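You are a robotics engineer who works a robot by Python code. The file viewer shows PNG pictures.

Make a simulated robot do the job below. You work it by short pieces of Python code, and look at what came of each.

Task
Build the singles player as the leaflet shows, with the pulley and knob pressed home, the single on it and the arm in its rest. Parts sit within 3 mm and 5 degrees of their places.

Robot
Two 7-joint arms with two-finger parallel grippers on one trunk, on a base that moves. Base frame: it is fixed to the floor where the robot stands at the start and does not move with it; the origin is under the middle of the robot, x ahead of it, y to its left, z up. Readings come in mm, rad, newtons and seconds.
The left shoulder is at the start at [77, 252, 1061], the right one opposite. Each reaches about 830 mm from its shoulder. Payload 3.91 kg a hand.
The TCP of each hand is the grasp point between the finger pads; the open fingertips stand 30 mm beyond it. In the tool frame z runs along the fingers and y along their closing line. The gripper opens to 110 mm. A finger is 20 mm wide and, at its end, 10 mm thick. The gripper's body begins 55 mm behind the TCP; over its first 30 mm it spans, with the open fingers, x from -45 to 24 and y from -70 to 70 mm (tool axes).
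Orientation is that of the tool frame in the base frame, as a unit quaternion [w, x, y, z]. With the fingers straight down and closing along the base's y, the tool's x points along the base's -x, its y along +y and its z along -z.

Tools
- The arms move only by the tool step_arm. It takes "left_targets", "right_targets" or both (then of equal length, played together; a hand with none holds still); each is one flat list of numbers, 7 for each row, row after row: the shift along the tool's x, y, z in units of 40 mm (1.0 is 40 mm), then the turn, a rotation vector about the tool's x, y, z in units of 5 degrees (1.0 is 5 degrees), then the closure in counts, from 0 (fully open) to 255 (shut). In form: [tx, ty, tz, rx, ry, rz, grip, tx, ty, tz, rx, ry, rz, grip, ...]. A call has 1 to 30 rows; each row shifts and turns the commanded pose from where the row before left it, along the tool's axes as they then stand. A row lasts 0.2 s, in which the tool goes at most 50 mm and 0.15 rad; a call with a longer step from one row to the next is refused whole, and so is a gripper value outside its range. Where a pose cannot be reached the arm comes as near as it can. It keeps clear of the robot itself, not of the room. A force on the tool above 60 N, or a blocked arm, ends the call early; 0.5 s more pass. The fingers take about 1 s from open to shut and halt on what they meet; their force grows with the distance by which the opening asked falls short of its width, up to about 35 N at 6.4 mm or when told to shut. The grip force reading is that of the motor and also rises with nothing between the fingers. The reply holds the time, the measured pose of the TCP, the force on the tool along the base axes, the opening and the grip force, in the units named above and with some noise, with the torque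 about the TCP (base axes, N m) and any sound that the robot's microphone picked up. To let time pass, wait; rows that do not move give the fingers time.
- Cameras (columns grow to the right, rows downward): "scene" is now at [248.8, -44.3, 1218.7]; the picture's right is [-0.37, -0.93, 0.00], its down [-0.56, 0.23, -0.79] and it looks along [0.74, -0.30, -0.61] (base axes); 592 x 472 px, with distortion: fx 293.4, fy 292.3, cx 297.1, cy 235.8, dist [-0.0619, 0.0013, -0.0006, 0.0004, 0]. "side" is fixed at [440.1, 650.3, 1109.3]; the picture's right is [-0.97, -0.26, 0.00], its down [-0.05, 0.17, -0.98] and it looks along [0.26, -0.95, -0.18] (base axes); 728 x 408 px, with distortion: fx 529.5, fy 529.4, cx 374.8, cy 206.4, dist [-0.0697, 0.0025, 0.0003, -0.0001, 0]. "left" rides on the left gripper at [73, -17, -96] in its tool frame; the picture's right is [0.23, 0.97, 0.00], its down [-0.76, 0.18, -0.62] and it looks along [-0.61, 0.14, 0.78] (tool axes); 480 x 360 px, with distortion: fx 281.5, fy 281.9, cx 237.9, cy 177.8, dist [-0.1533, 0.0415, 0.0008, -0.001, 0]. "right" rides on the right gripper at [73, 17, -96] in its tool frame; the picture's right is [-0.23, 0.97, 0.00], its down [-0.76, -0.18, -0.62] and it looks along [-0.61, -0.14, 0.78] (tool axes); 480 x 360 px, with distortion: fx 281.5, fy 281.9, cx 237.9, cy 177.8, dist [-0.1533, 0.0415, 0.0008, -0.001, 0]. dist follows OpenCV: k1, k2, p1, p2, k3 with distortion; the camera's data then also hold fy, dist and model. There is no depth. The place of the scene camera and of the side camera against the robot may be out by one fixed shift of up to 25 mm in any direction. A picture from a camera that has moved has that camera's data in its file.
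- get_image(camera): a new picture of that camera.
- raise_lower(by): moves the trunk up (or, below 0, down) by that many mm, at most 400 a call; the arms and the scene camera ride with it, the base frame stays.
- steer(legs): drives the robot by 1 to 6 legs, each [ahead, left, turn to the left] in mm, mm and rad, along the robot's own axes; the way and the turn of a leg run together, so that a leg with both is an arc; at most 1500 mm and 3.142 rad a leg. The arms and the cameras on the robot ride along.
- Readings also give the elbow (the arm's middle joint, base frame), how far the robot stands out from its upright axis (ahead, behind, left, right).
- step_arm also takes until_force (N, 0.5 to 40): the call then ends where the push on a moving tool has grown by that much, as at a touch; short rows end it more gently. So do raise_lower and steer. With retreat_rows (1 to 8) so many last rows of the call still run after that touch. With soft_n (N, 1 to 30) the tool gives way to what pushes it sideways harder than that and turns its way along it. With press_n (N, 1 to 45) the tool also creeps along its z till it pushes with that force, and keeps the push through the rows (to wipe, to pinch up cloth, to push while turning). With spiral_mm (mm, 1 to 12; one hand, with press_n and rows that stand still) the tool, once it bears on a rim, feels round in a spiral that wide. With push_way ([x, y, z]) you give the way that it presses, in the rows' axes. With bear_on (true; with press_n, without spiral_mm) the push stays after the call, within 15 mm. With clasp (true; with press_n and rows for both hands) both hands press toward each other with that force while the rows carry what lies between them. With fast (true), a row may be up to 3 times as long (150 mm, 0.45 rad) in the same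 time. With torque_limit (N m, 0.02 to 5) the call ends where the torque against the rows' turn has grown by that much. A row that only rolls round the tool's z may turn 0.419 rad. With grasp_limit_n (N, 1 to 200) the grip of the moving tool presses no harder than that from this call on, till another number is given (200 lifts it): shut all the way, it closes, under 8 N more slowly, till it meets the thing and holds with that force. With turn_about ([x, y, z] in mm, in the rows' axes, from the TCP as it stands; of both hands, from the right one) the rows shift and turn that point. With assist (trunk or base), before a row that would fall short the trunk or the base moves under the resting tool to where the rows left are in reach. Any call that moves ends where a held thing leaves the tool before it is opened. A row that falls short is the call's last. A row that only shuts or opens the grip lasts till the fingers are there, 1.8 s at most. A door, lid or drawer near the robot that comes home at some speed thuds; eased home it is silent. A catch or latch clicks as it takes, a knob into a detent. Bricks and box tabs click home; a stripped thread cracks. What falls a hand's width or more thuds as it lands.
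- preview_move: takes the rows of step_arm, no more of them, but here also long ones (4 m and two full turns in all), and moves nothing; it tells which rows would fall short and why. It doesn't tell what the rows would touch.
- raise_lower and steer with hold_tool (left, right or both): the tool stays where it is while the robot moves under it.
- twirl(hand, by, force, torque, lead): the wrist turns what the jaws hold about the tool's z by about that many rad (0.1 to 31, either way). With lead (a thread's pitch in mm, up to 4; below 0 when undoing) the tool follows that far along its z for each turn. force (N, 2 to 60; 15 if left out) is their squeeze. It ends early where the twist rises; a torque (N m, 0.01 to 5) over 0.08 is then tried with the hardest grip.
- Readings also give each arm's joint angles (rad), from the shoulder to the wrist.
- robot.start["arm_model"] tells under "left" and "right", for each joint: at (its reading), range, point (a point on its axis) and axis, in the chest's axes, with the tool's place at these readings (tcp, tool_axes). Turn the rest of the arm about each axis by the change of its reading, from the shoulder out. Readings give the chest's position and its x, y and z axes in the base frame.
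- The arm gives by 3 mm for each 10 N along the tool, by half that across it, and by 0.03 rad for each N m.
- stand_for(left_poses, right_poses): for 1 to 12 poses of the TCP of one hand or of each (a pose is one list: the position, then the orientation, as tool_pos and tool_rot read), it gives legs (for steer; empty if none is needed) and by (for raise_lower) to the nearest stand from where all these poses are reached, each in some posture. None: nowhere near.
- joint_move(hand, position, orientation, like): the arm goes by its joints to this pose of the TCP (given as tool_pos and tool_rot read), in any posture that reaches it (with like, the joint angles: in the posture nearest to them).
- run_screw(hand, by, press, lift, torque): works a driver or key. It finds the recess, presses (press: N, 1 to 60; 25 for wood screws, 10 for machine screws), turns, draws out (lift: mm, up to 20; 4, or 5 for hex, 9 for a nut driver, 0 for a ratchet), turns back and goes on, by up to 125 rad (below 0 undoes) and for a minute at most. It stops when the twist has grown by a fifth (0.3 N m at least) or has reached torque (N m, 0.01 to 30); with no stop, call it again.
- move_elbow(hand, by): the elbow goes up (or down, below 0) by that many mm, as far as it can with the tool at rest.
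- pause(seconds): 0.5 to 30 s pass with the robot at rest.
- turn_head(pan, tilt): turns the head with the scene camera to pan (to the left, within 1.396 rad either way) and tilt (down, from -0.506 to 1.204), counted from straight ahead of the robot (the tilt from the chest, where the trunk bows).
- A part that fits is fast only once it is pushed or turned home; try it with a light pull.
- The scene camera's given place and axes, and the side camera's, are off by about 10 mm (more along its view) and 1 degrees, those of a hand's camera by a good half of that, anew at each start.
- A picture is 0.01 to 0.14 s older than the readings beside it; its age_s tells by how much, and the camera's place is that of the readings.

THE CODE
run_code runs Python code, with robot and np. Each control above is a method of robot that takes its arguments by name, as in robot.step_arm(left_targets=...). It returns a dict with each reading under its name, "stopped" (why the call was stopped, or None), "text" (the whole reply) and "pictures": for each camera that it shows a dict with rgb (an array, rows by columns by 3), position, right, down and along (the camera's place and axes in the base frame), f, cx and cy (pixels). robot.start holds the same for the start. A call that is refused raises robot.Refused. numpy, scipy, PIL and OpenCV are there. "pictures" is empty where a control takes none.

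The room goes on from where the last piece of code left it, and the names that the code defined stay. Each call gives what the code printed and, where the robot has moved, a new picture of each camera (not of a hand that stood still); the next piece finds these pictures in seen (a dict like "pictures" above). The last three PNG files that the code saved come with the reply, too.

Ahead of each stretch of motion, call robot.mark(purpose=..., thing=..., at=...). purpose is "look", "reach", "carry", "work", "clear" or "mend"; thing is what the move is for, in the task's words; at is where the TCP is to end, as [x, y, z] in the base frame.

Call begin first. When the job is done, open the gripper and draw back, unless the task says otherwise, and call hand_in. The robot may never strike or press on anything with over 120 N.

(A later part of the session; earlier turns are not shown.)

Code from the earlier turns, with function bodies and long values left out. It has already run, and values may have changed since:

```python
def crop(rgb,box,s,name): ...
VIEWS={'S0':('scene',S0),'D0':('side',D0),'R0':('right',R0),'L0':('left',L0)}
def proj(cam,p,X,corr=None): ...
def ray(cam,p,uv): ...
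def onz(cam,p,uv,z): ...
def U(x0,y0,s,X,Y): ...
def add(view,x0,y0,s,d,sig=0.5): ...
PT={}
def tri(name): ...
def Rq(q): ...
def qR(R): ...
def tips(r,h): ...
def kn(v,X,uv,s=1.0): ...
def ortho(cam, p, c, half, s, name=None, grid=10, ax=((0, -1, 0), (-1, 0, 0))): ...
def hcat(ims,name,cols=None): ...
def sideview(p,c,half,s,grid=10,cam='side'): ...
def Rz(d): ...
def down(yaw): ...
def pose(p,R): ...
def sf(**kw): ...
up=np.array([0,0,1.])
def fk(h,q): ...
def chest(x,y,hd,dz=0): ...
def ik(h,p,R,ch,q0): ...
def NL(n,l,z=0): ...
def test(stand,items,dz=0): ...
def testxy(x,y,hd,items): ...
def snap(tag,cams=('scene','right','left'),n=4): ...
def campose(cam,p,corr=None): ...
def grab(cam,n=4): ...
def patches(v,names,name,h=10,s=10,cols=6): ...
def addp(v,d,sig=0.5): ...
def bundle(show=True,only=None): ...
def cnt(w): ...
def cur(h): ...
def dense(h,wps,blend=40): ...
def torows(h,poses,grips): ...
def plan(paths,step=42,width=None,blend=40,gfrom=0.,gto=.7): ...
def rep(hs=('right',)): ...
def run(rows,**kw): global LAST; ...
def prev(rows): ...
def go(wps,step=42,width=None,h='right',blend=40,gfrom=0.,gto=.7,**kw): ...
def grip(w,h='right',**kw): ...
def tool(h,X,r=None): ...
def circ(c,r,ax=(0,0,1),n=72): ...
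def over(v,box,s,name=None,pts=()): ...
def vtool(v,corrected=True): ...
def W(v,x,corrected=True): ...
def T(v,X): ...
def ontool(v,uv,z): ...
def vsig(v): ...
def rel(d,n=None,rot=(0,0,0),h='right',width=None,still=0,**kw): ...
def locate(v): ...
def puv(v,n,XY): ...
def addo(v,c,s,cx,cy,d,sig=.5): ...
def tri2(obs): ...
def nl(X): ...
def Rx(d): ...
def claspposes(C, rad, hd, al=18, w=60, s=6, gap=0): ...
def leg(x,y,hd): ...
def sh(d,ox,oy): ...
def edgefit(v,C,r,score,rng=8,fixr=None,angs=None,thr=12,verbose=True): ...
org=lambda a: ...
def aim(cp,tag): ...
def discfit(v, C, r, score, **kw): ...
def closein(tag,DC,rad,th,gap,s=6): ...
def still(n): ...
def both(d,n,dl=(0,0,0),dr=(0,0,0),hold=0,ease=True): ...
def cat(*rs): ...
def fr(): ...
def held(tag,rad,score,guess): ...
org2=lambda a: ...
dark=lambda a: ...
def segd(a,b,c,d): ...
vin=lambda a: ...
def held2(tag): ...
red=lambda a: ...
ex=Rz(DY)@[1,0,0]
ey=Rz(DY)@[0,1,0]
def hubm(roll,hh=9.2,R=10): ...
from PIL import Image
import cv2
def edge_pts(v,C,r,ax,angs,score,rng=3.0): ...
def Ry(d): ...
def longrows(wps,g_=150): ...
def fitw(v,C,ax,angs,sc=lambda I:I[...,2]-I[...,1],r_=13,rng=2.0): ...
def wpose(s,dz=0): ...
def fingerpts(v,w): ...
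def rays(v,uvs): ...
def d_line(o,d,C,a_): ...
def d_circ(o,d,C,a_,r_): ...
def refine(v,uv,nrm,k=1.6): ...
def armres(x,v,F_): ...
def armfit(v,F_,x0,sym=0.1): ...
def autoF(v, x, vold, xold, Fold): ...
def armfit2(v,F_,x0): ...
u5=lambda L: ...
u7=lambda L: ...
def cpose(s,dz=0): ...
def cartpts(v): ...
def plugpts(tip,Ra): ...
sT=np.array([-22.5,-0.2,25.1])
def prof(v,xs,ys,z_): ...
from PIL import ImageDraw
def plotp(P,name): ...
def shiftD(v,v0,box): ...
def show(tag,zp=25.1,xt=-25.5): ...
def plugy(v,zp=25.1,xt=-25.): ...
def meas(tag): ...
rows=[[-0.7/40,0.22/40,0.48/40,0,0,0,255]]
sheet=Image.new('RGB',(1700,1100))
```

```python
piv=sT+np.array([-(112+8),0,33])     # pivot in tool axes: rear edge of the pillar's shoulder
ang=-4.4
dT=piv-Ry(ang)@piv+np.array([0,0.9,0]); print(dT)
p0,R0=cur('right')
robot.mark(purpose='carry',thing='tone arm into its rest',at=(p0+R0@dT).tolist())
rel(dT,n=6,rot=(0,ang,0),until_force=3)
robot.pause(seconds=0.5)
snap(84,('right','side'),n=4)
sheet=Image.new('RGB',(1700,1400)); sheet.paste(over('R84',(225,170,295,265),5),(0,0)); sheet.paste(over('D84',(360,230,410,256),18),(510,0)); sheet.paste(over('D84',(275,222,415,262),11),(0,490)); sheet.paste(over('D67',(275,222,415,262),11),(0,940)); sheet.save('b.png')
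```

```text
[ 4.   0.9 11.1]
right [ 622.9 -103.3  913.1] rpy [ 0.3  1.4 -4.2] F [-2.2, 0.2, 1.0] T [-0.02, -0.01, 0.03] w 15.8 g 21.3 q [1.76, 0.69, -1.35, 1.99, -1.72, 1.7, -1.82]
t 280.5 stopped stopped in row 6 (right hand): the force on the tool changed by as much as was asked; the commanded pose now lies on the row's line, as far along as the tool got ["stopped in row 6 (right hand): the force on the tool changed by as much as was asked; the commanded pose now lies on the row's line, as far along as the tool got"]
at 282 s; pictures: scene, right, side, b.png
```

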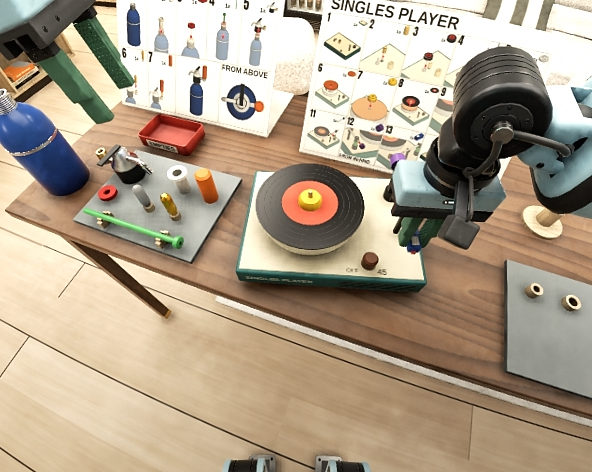

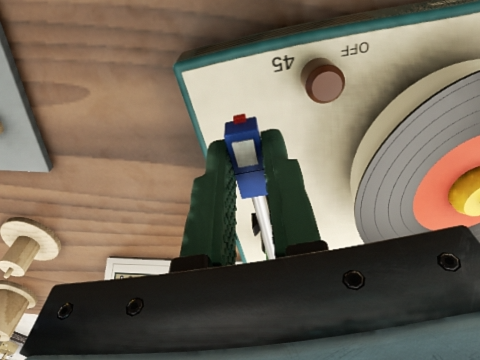

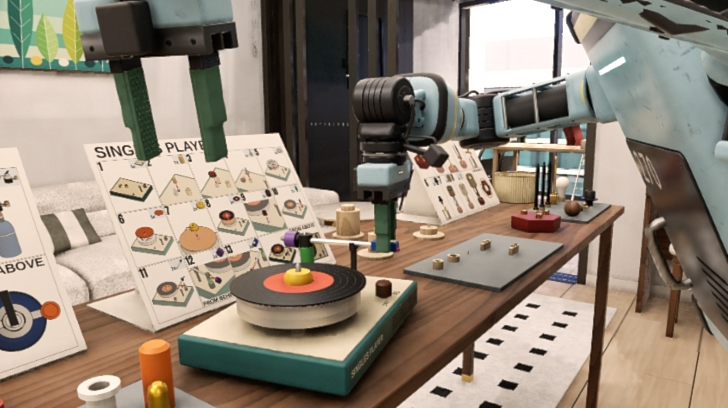

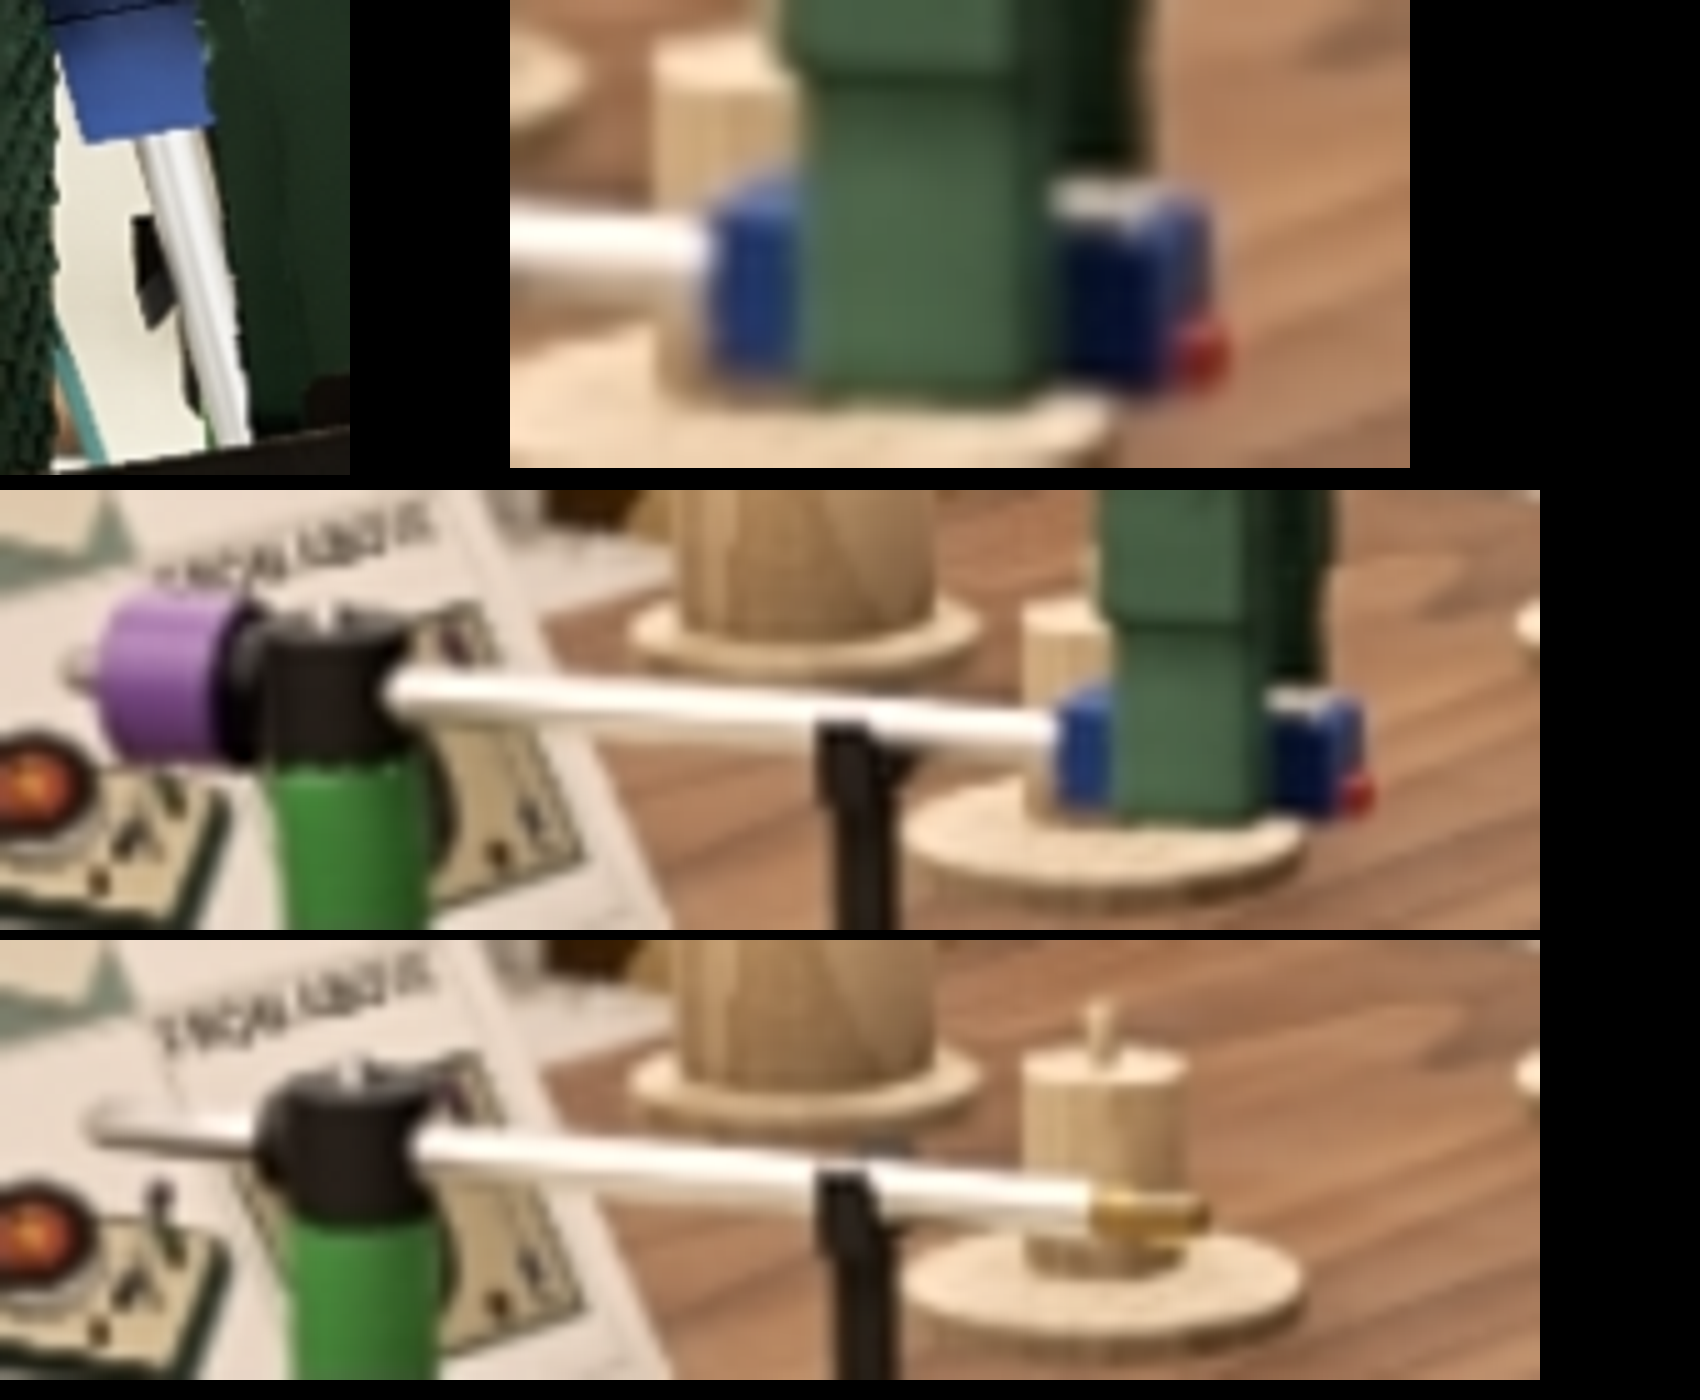

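```python
rel([3.2,0.3,3.0],n=3,rot=(0,-1.3,0),until_force=4)
robot.pause(seconds=0.5); rep()
snap(85,('right','side'),n=4)
sheet=Image.new('RGB',(1700,1400)); sheet.paste(over('R85',(225,170,295,265),5),(0,0)); sheet.paste(over('D85',(360,230,410,256),18),(510,0)); sheet.paste(over('D85',(275,222,415,262),11),(0,490)); sheet.paste(over('D67',(275,222,415,262),11),(0,940)); sheet.save('b.png')
```

```text
right [ 619.4 -103.8  911. ] rpy [ 0.  -0.3 -4.7] F [-0.3, -0.1, 0.6] T [0.03, -0.07, 0.03] w 15.8 g 21.5 q [1.75, 0.7, -1.35, 2.03, -1.76, 1.69, -1.79]
t 282.7 stopped None []
right [ 619.4 -103.8  911. ] rpy [ 0.  -0.3 -4.7] F [-0.3, -0.1, 0.6] T [0.03, -0.07, 0.03] w 15.8 g 21.5 q [1.75, 0.7, -1.35, 2.03, -1.76, 1.69, -1.79]
t 282.7 stopped None []
at 284 s; pictures: scene, right, side, b.png
```

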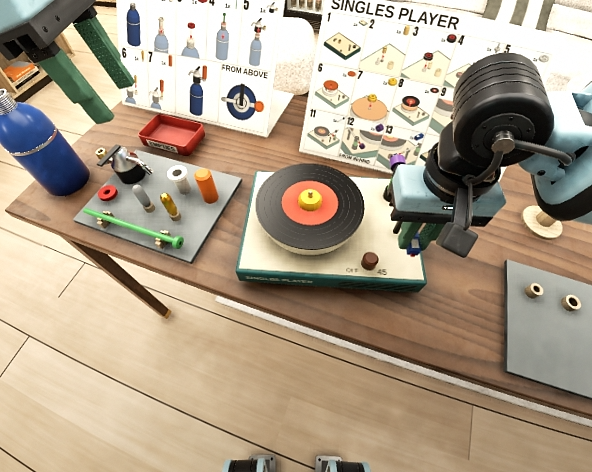

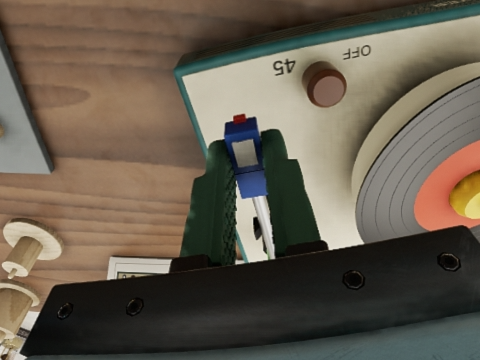

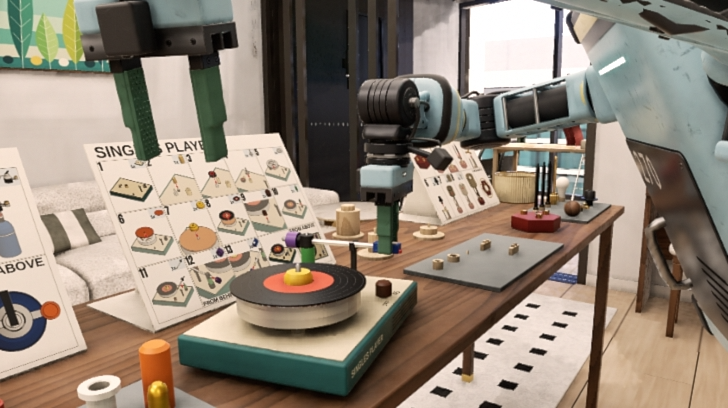

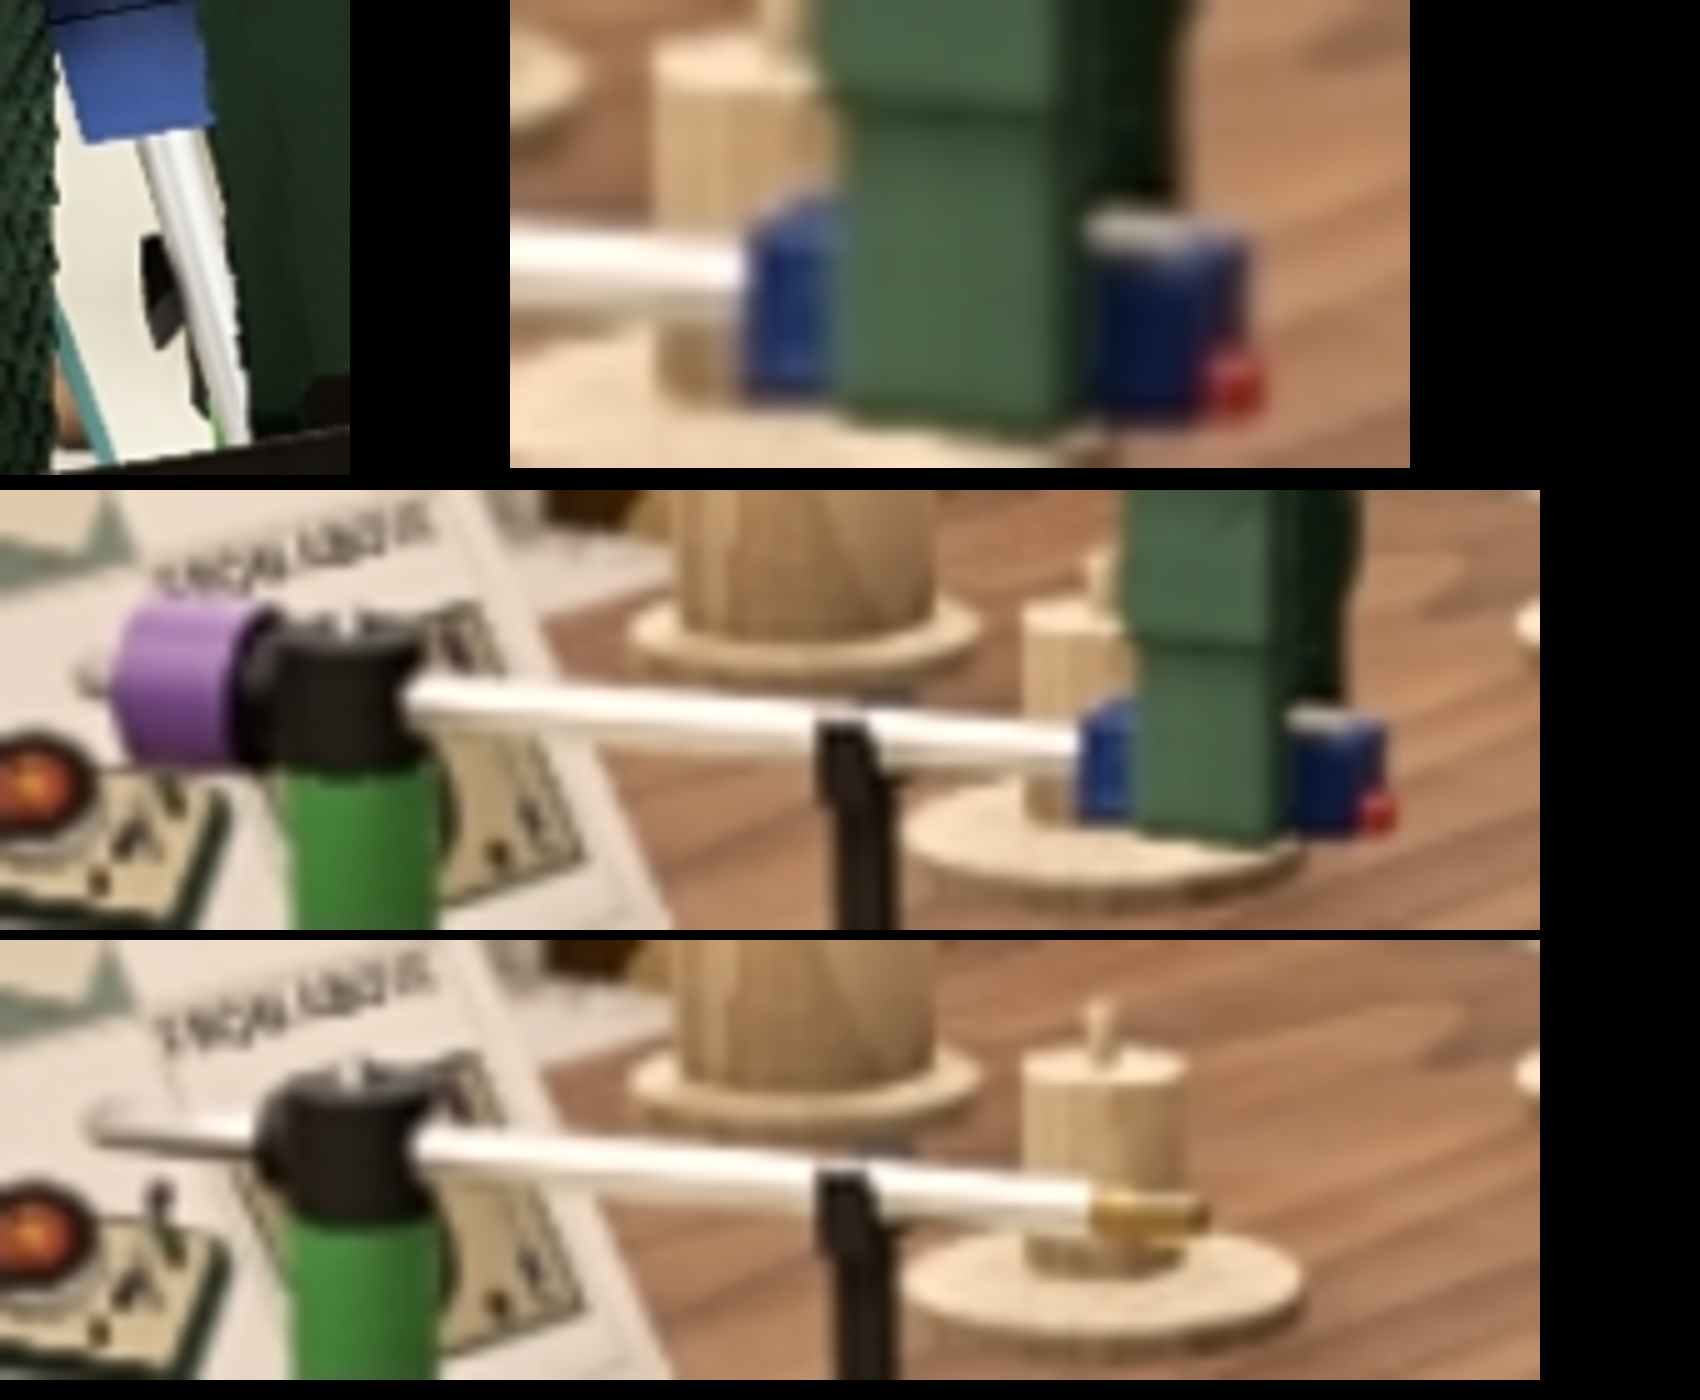

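```python
p0,R0=cur('right')
robot.mark(purpose='clear',thing='cartridge',at=[560,-190,1010])
grip(42)
robot.pause(seconds=1.0)
snap(86,('right','side'),n=4)
sheet=Image.new('RGB',(1700,1400)); sheet.paste(over('R86',(205,110,315,265),3),(0,0)); sheet.paste(over('D86',(360,230,410,256),18),(510,0)); sheet.paste(over('D86',(275,222,415,262),11),(0,490)); sheet.paste(over('D67',(275,222,415,262),11),(0,940)); sheet.save('b.png')
```

```text
right [ 619.5 -104.   911. ] rpy [ 0.1 -0.5 -4.7] F [0.0, -0.9, -0.4] T [0.04, 0.01, 0.0] w 41.6 g 0.1 q [1.75, 0.7, -1.35, 2.03, -1.76, 1.69, -1.79]
t 284.9 stopped None ['left_mean force: [0.07, -0.15, -0.2]', 'right_mean force: [-0.08, -0.14, 0.18]']
at 286 s; pictures: scene, right, side, b.png
```

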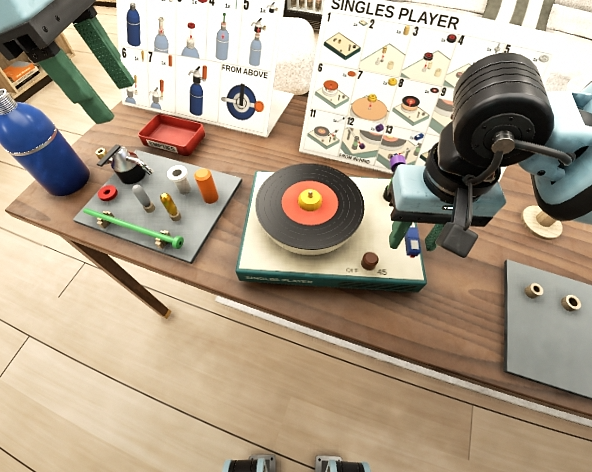

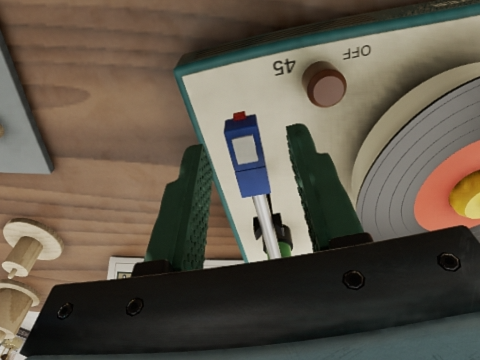

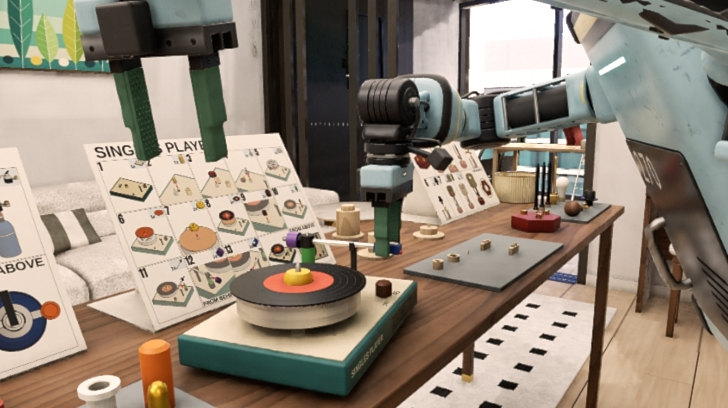

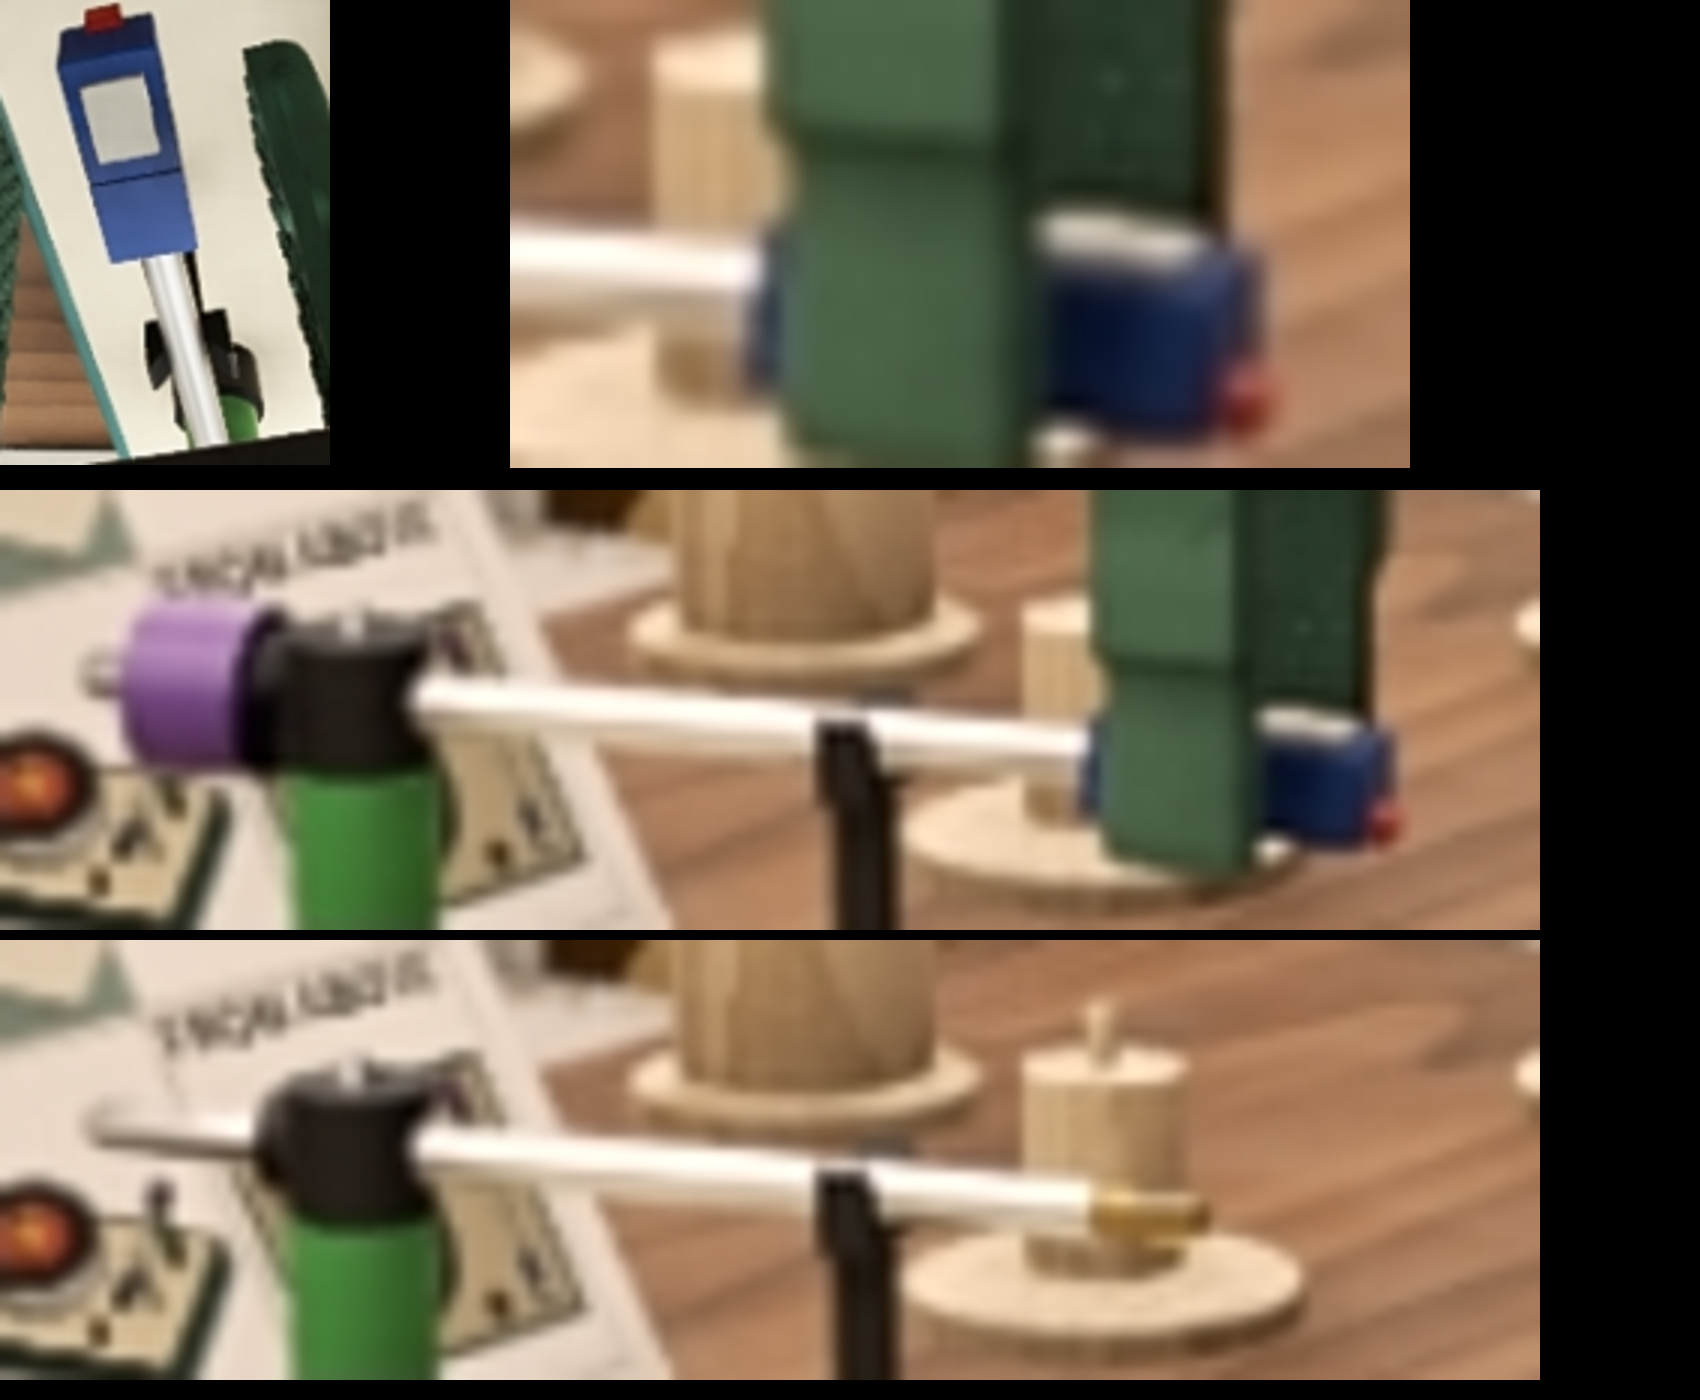

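```python
p0,R0=cur('right')
end=np.array([680,-230,1020.])
robot.mark(purpose='clear',thing='cartridge',at=end.tolist())
rows=plan({'right':[(p0+up*60,R0),(end,R0)]},step=35,blend=25,width={'right':110},gfrom=0.35,gto=0.95)
prev(rows); r=run(rows)
robot.pause(seconds=2.0)
snap(87,('right','side','scene','left'),n=6)
VIEWS['S87'][1]['_v']=VIEWS['S46'][1]['_v']
over('D87',(220,215,430,345),7,'a.png')
over('S87',(230,140,450,300),6,'b.png',[PT[k] for k in ('dFL','dFR','dBL','dBR')])
over('R87',(200,0,480,260),5,'c.png')
```

```text
Traceback (most recent call last):
  File "code131", line 4, in <module>
    rows=plan({'right':[(p0+up*60,R0),(end,R0)]},step=35,blend=25,width={'right':110},gfrom=0.35,gto=0.95)
  File "code12", line 77, in plan
    while np.diff(np.concatenate([[0],prof(n)])).max()*L>step: n+=1
                                      ~~~~^^^
TypeError: prof() missing 3 required positional arguments: 'xs', 'ys', and 'z_'
at 286 s; pictures: none, as the robot has not moved
```

```python
prof_img=prof
def prof(n):
    k=np.arange(n); w=np.minimum(1,np.minimum((k+1)/3.,(n-k)/3.5)); return np.cumsum(w)/w.sum()
robot.mark(purpose='clear',thing='cartridge',at=end.tolist())
rows=plan({'right':[(p0+up*60,R0),(end,R0)]},step=30,blend=25,width={'right':110},gfrom=0.35,gto=0.95)
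A=np.array(rows['right_targets']).reshape(-1,7); print(np.c_[np.cumsum(A[:,:3]*40,0),A[:,3:]])
assert abs(A[:2,:2]).max()*40<2
prev(rows); r=run(rows)
robot.pause(seconds=2.0)
snap(87,('right','side','scene','left'),n=6)
VIEWS['S87'][1]['_v']=VIEWS['S46'][1]['_v']
over('D87',(220,215,430,345),7,'a.png')
over('S87',(230,140,450,300),6,'b.png',[PT[k] for k in ('dFL','dFR','dBL','dBR')])
over('R87',(200,0,480,260),5,'c.png')
```

```text
[[  -0.1    0.    -9.1    0.     0.    -0.   157.6]
 [  -0.2    0.1  -27.1    0.     0.     0.   157.6]
 [  -2.1   -2.8  -51.5    0.     0.     0.   157.6]
 [ -10.6  -17.   -66.8    0.     0.     0.   147.4]
 [ -23.5  -38.9  -75.8    0.     0.     0.   113.4]
 [ -36.4  -60.9  -84.7    0.     0.     0.    79.3]
 [ -49.3  -82.7  -93.5    0.     0.     0.    45.2]
 [ -60.4 -101.5 -101.1    0.     0.     0.    16.1]
 [ -67.7 -114.  -106.2    0.     0.     0.     0. ]
 [ -71.5 -120.4 -108.7    0.     0.     0.     0. ]]
10 rows: every row is in reach
right [ 680.1 -227.4 1017.1] rpy [ 0.2 -0.4 -4.6] F [0.2, 0.3, 0.7] T [-0.01, -0.02, -0.01] w 110.0 g 0.1 q [1.94, 0.89, -1.24, 1.79, -1.57, 1.83, -2.2]
t 288.3 stopped None []
at 290 s; pictures: scene, right, side, a.png, b.png, c.png
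```

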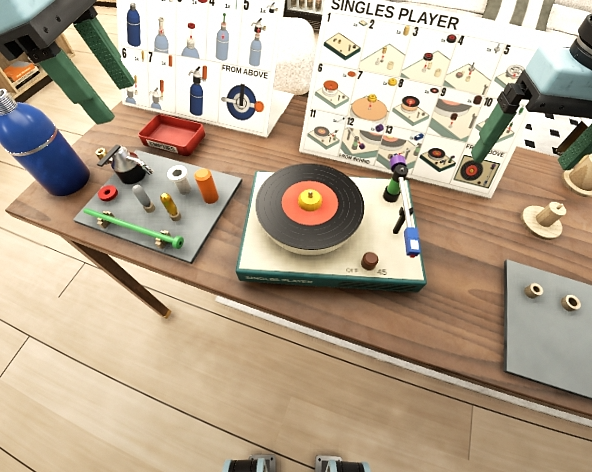

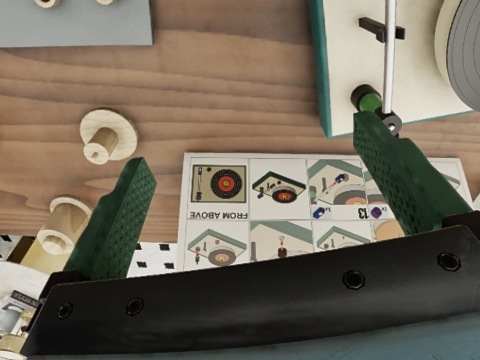

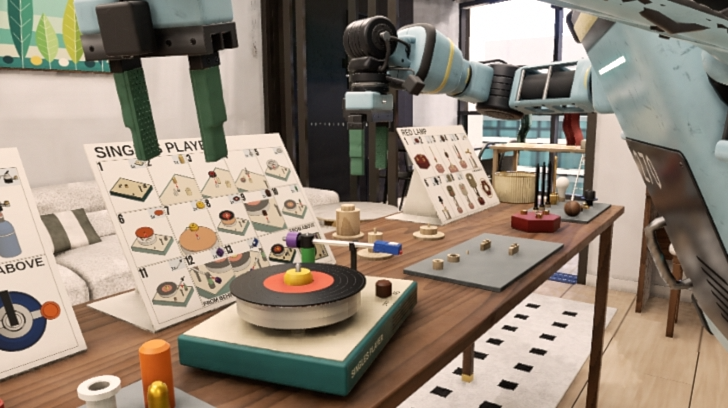

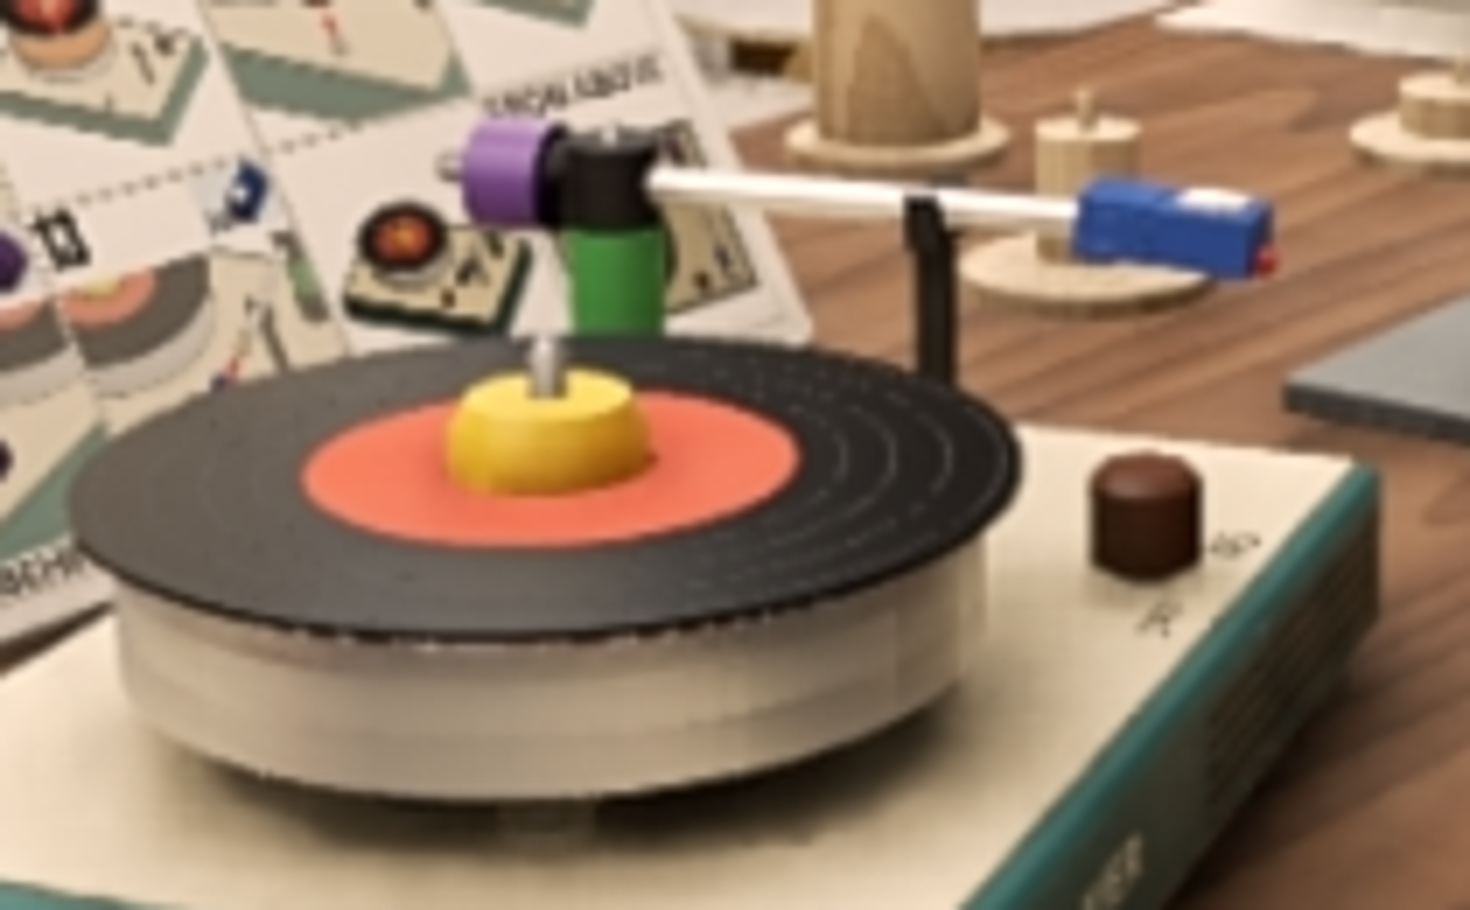

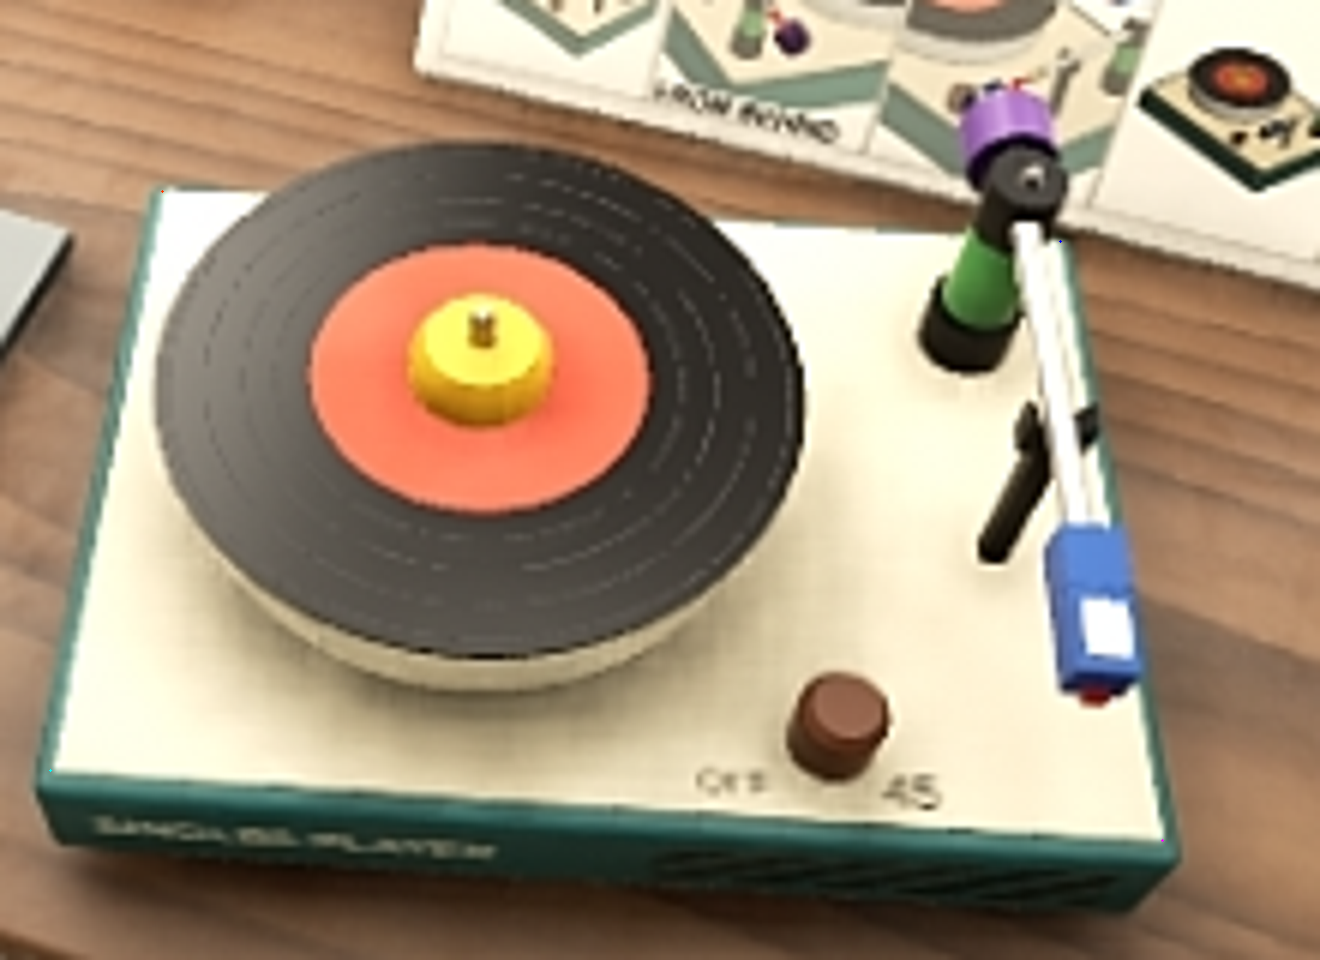

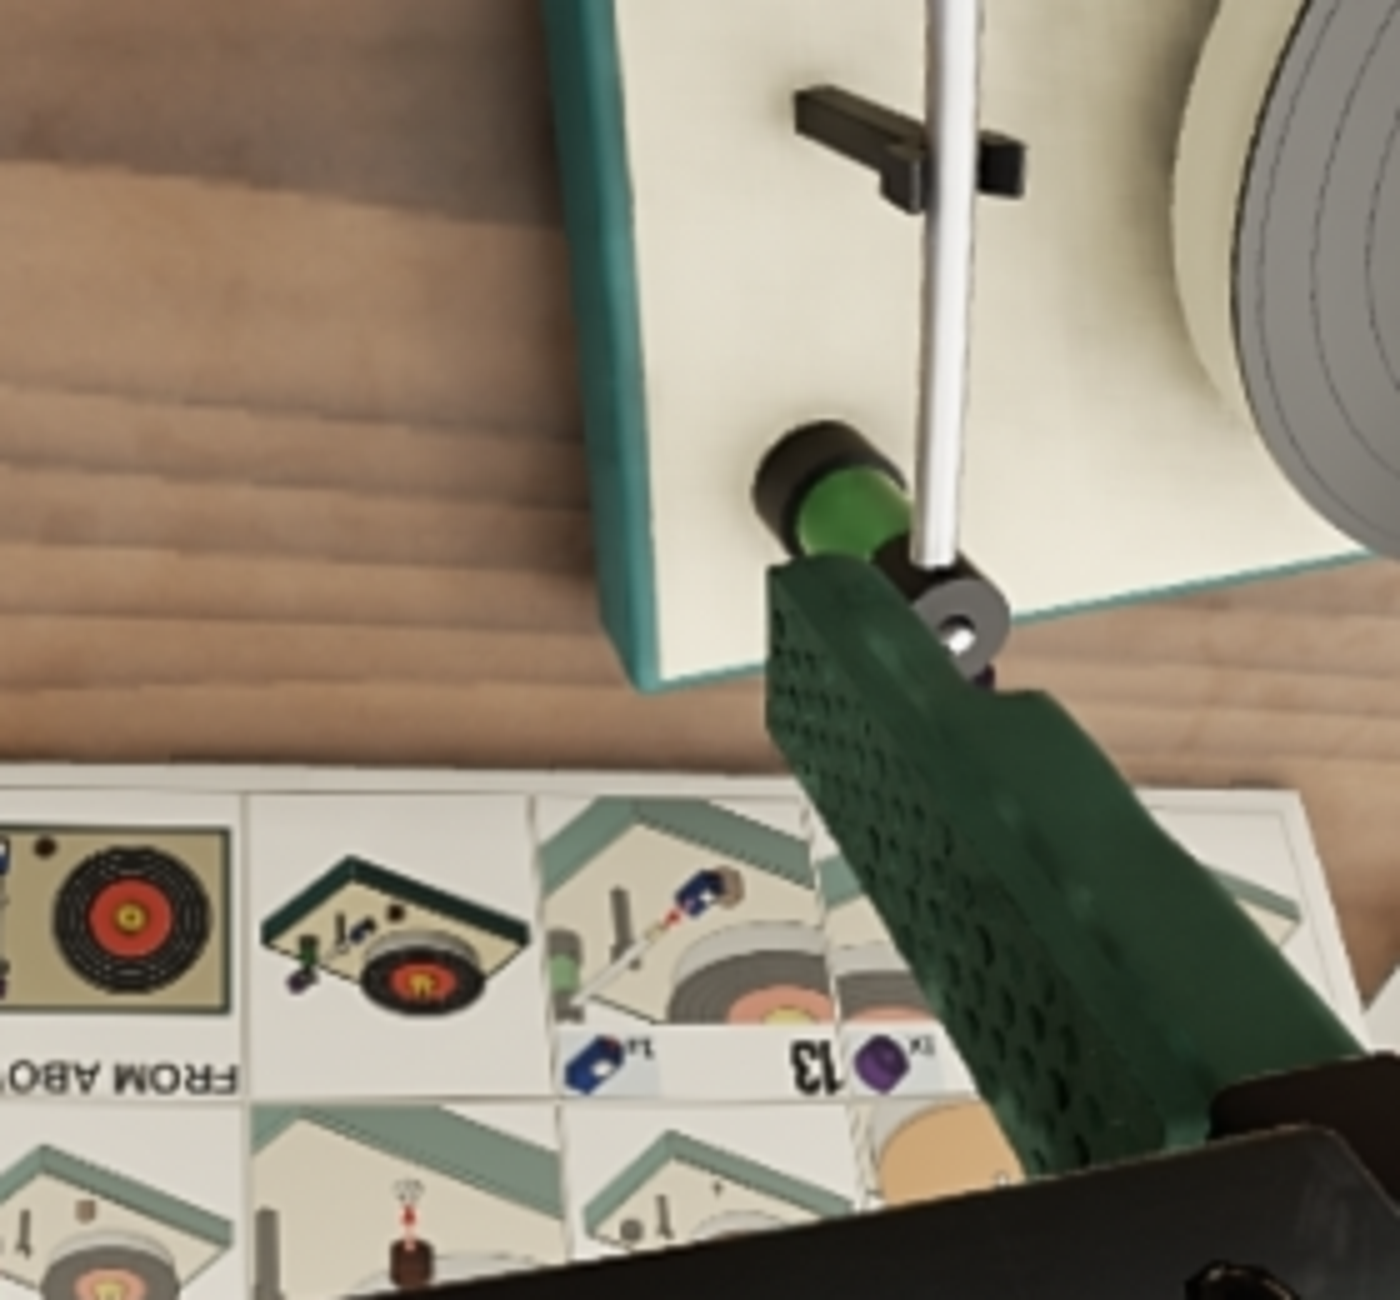

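```python
robot.pause(seconds=6)
snap(88,('side','scene'),n=8)
VIEWS['S88'][1]['_v']=VIEWS['S46'][1]['_v']
print('creep px: cartridge',shiftD('D88','D87',(372,239,404,256)),'weight',shiftD('D88','D87',(283,230,300,248)))
def plane(v,c,ax,hw,hh,s):
    cam,pic=VIEWS[v]; uu,vv=np.meshgrid(np.arange(-hw,hw,1/s),np.arange(-hh,hh,1/s))
    X=c+uu[...,None]*np.array(ax[0])+vv[...,None]*np.array(ax[1])
    uv=np.array(proj(cam,pic,X.reshape(-1,3))).reshape(*uu.shape,2).astype(np.float32)
    im=Image.fromarray(cv2.remap(pic['rgb'],uv[...,0],uv[...,1],cv2.INTER_LANCZOS4)); dr=ImageDraw.Draw(im,'RGBA')
    for k in range(-hw,hw,10): dr.line([((k+hw)*s,0),((k+hw)*s,2*hh*s)],fill=(0,200,255,70)); dr.text(((k+hw)*s+2,0),str(k+50),fill=(255,0,255))
    for k in range(-hh,hh,10): dr.line([(0,(k+hh)*s),(2*hw*s,(k+hh)*s)],fill=(255,0,0,120) if k==0 else (0,200,255,70))
    return im
c_=np.array([751.0,-111.2,885])-50*ex
sheet=Image.new('RGB',(1760,1250))
sheet.paste(plane('D88',c_,(-ex,-up),110,20,8),(0,0))
sheet.paste(plane('D88',c_+8*ey,(-ex,-up),110,20,8),(0,325))
q=over('R72',(5,115,95,195),7); sheet.paste(q.rotate(180),(0,660))
q=over('R63',(55,175,135,235),9); sheet.paste(q.rotate(180),(700,660))
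sheet.save('a.png')
plane('S88',c_+5*up,(-ex,-ey),110,20,8).save('b.png')
```

```text
creep px: cartridge [0.0, 0.0, 1.0] weight [-0.0, 0.0, 1.0]
at 296 s; pictures: scene, side, a.png, b.png
```

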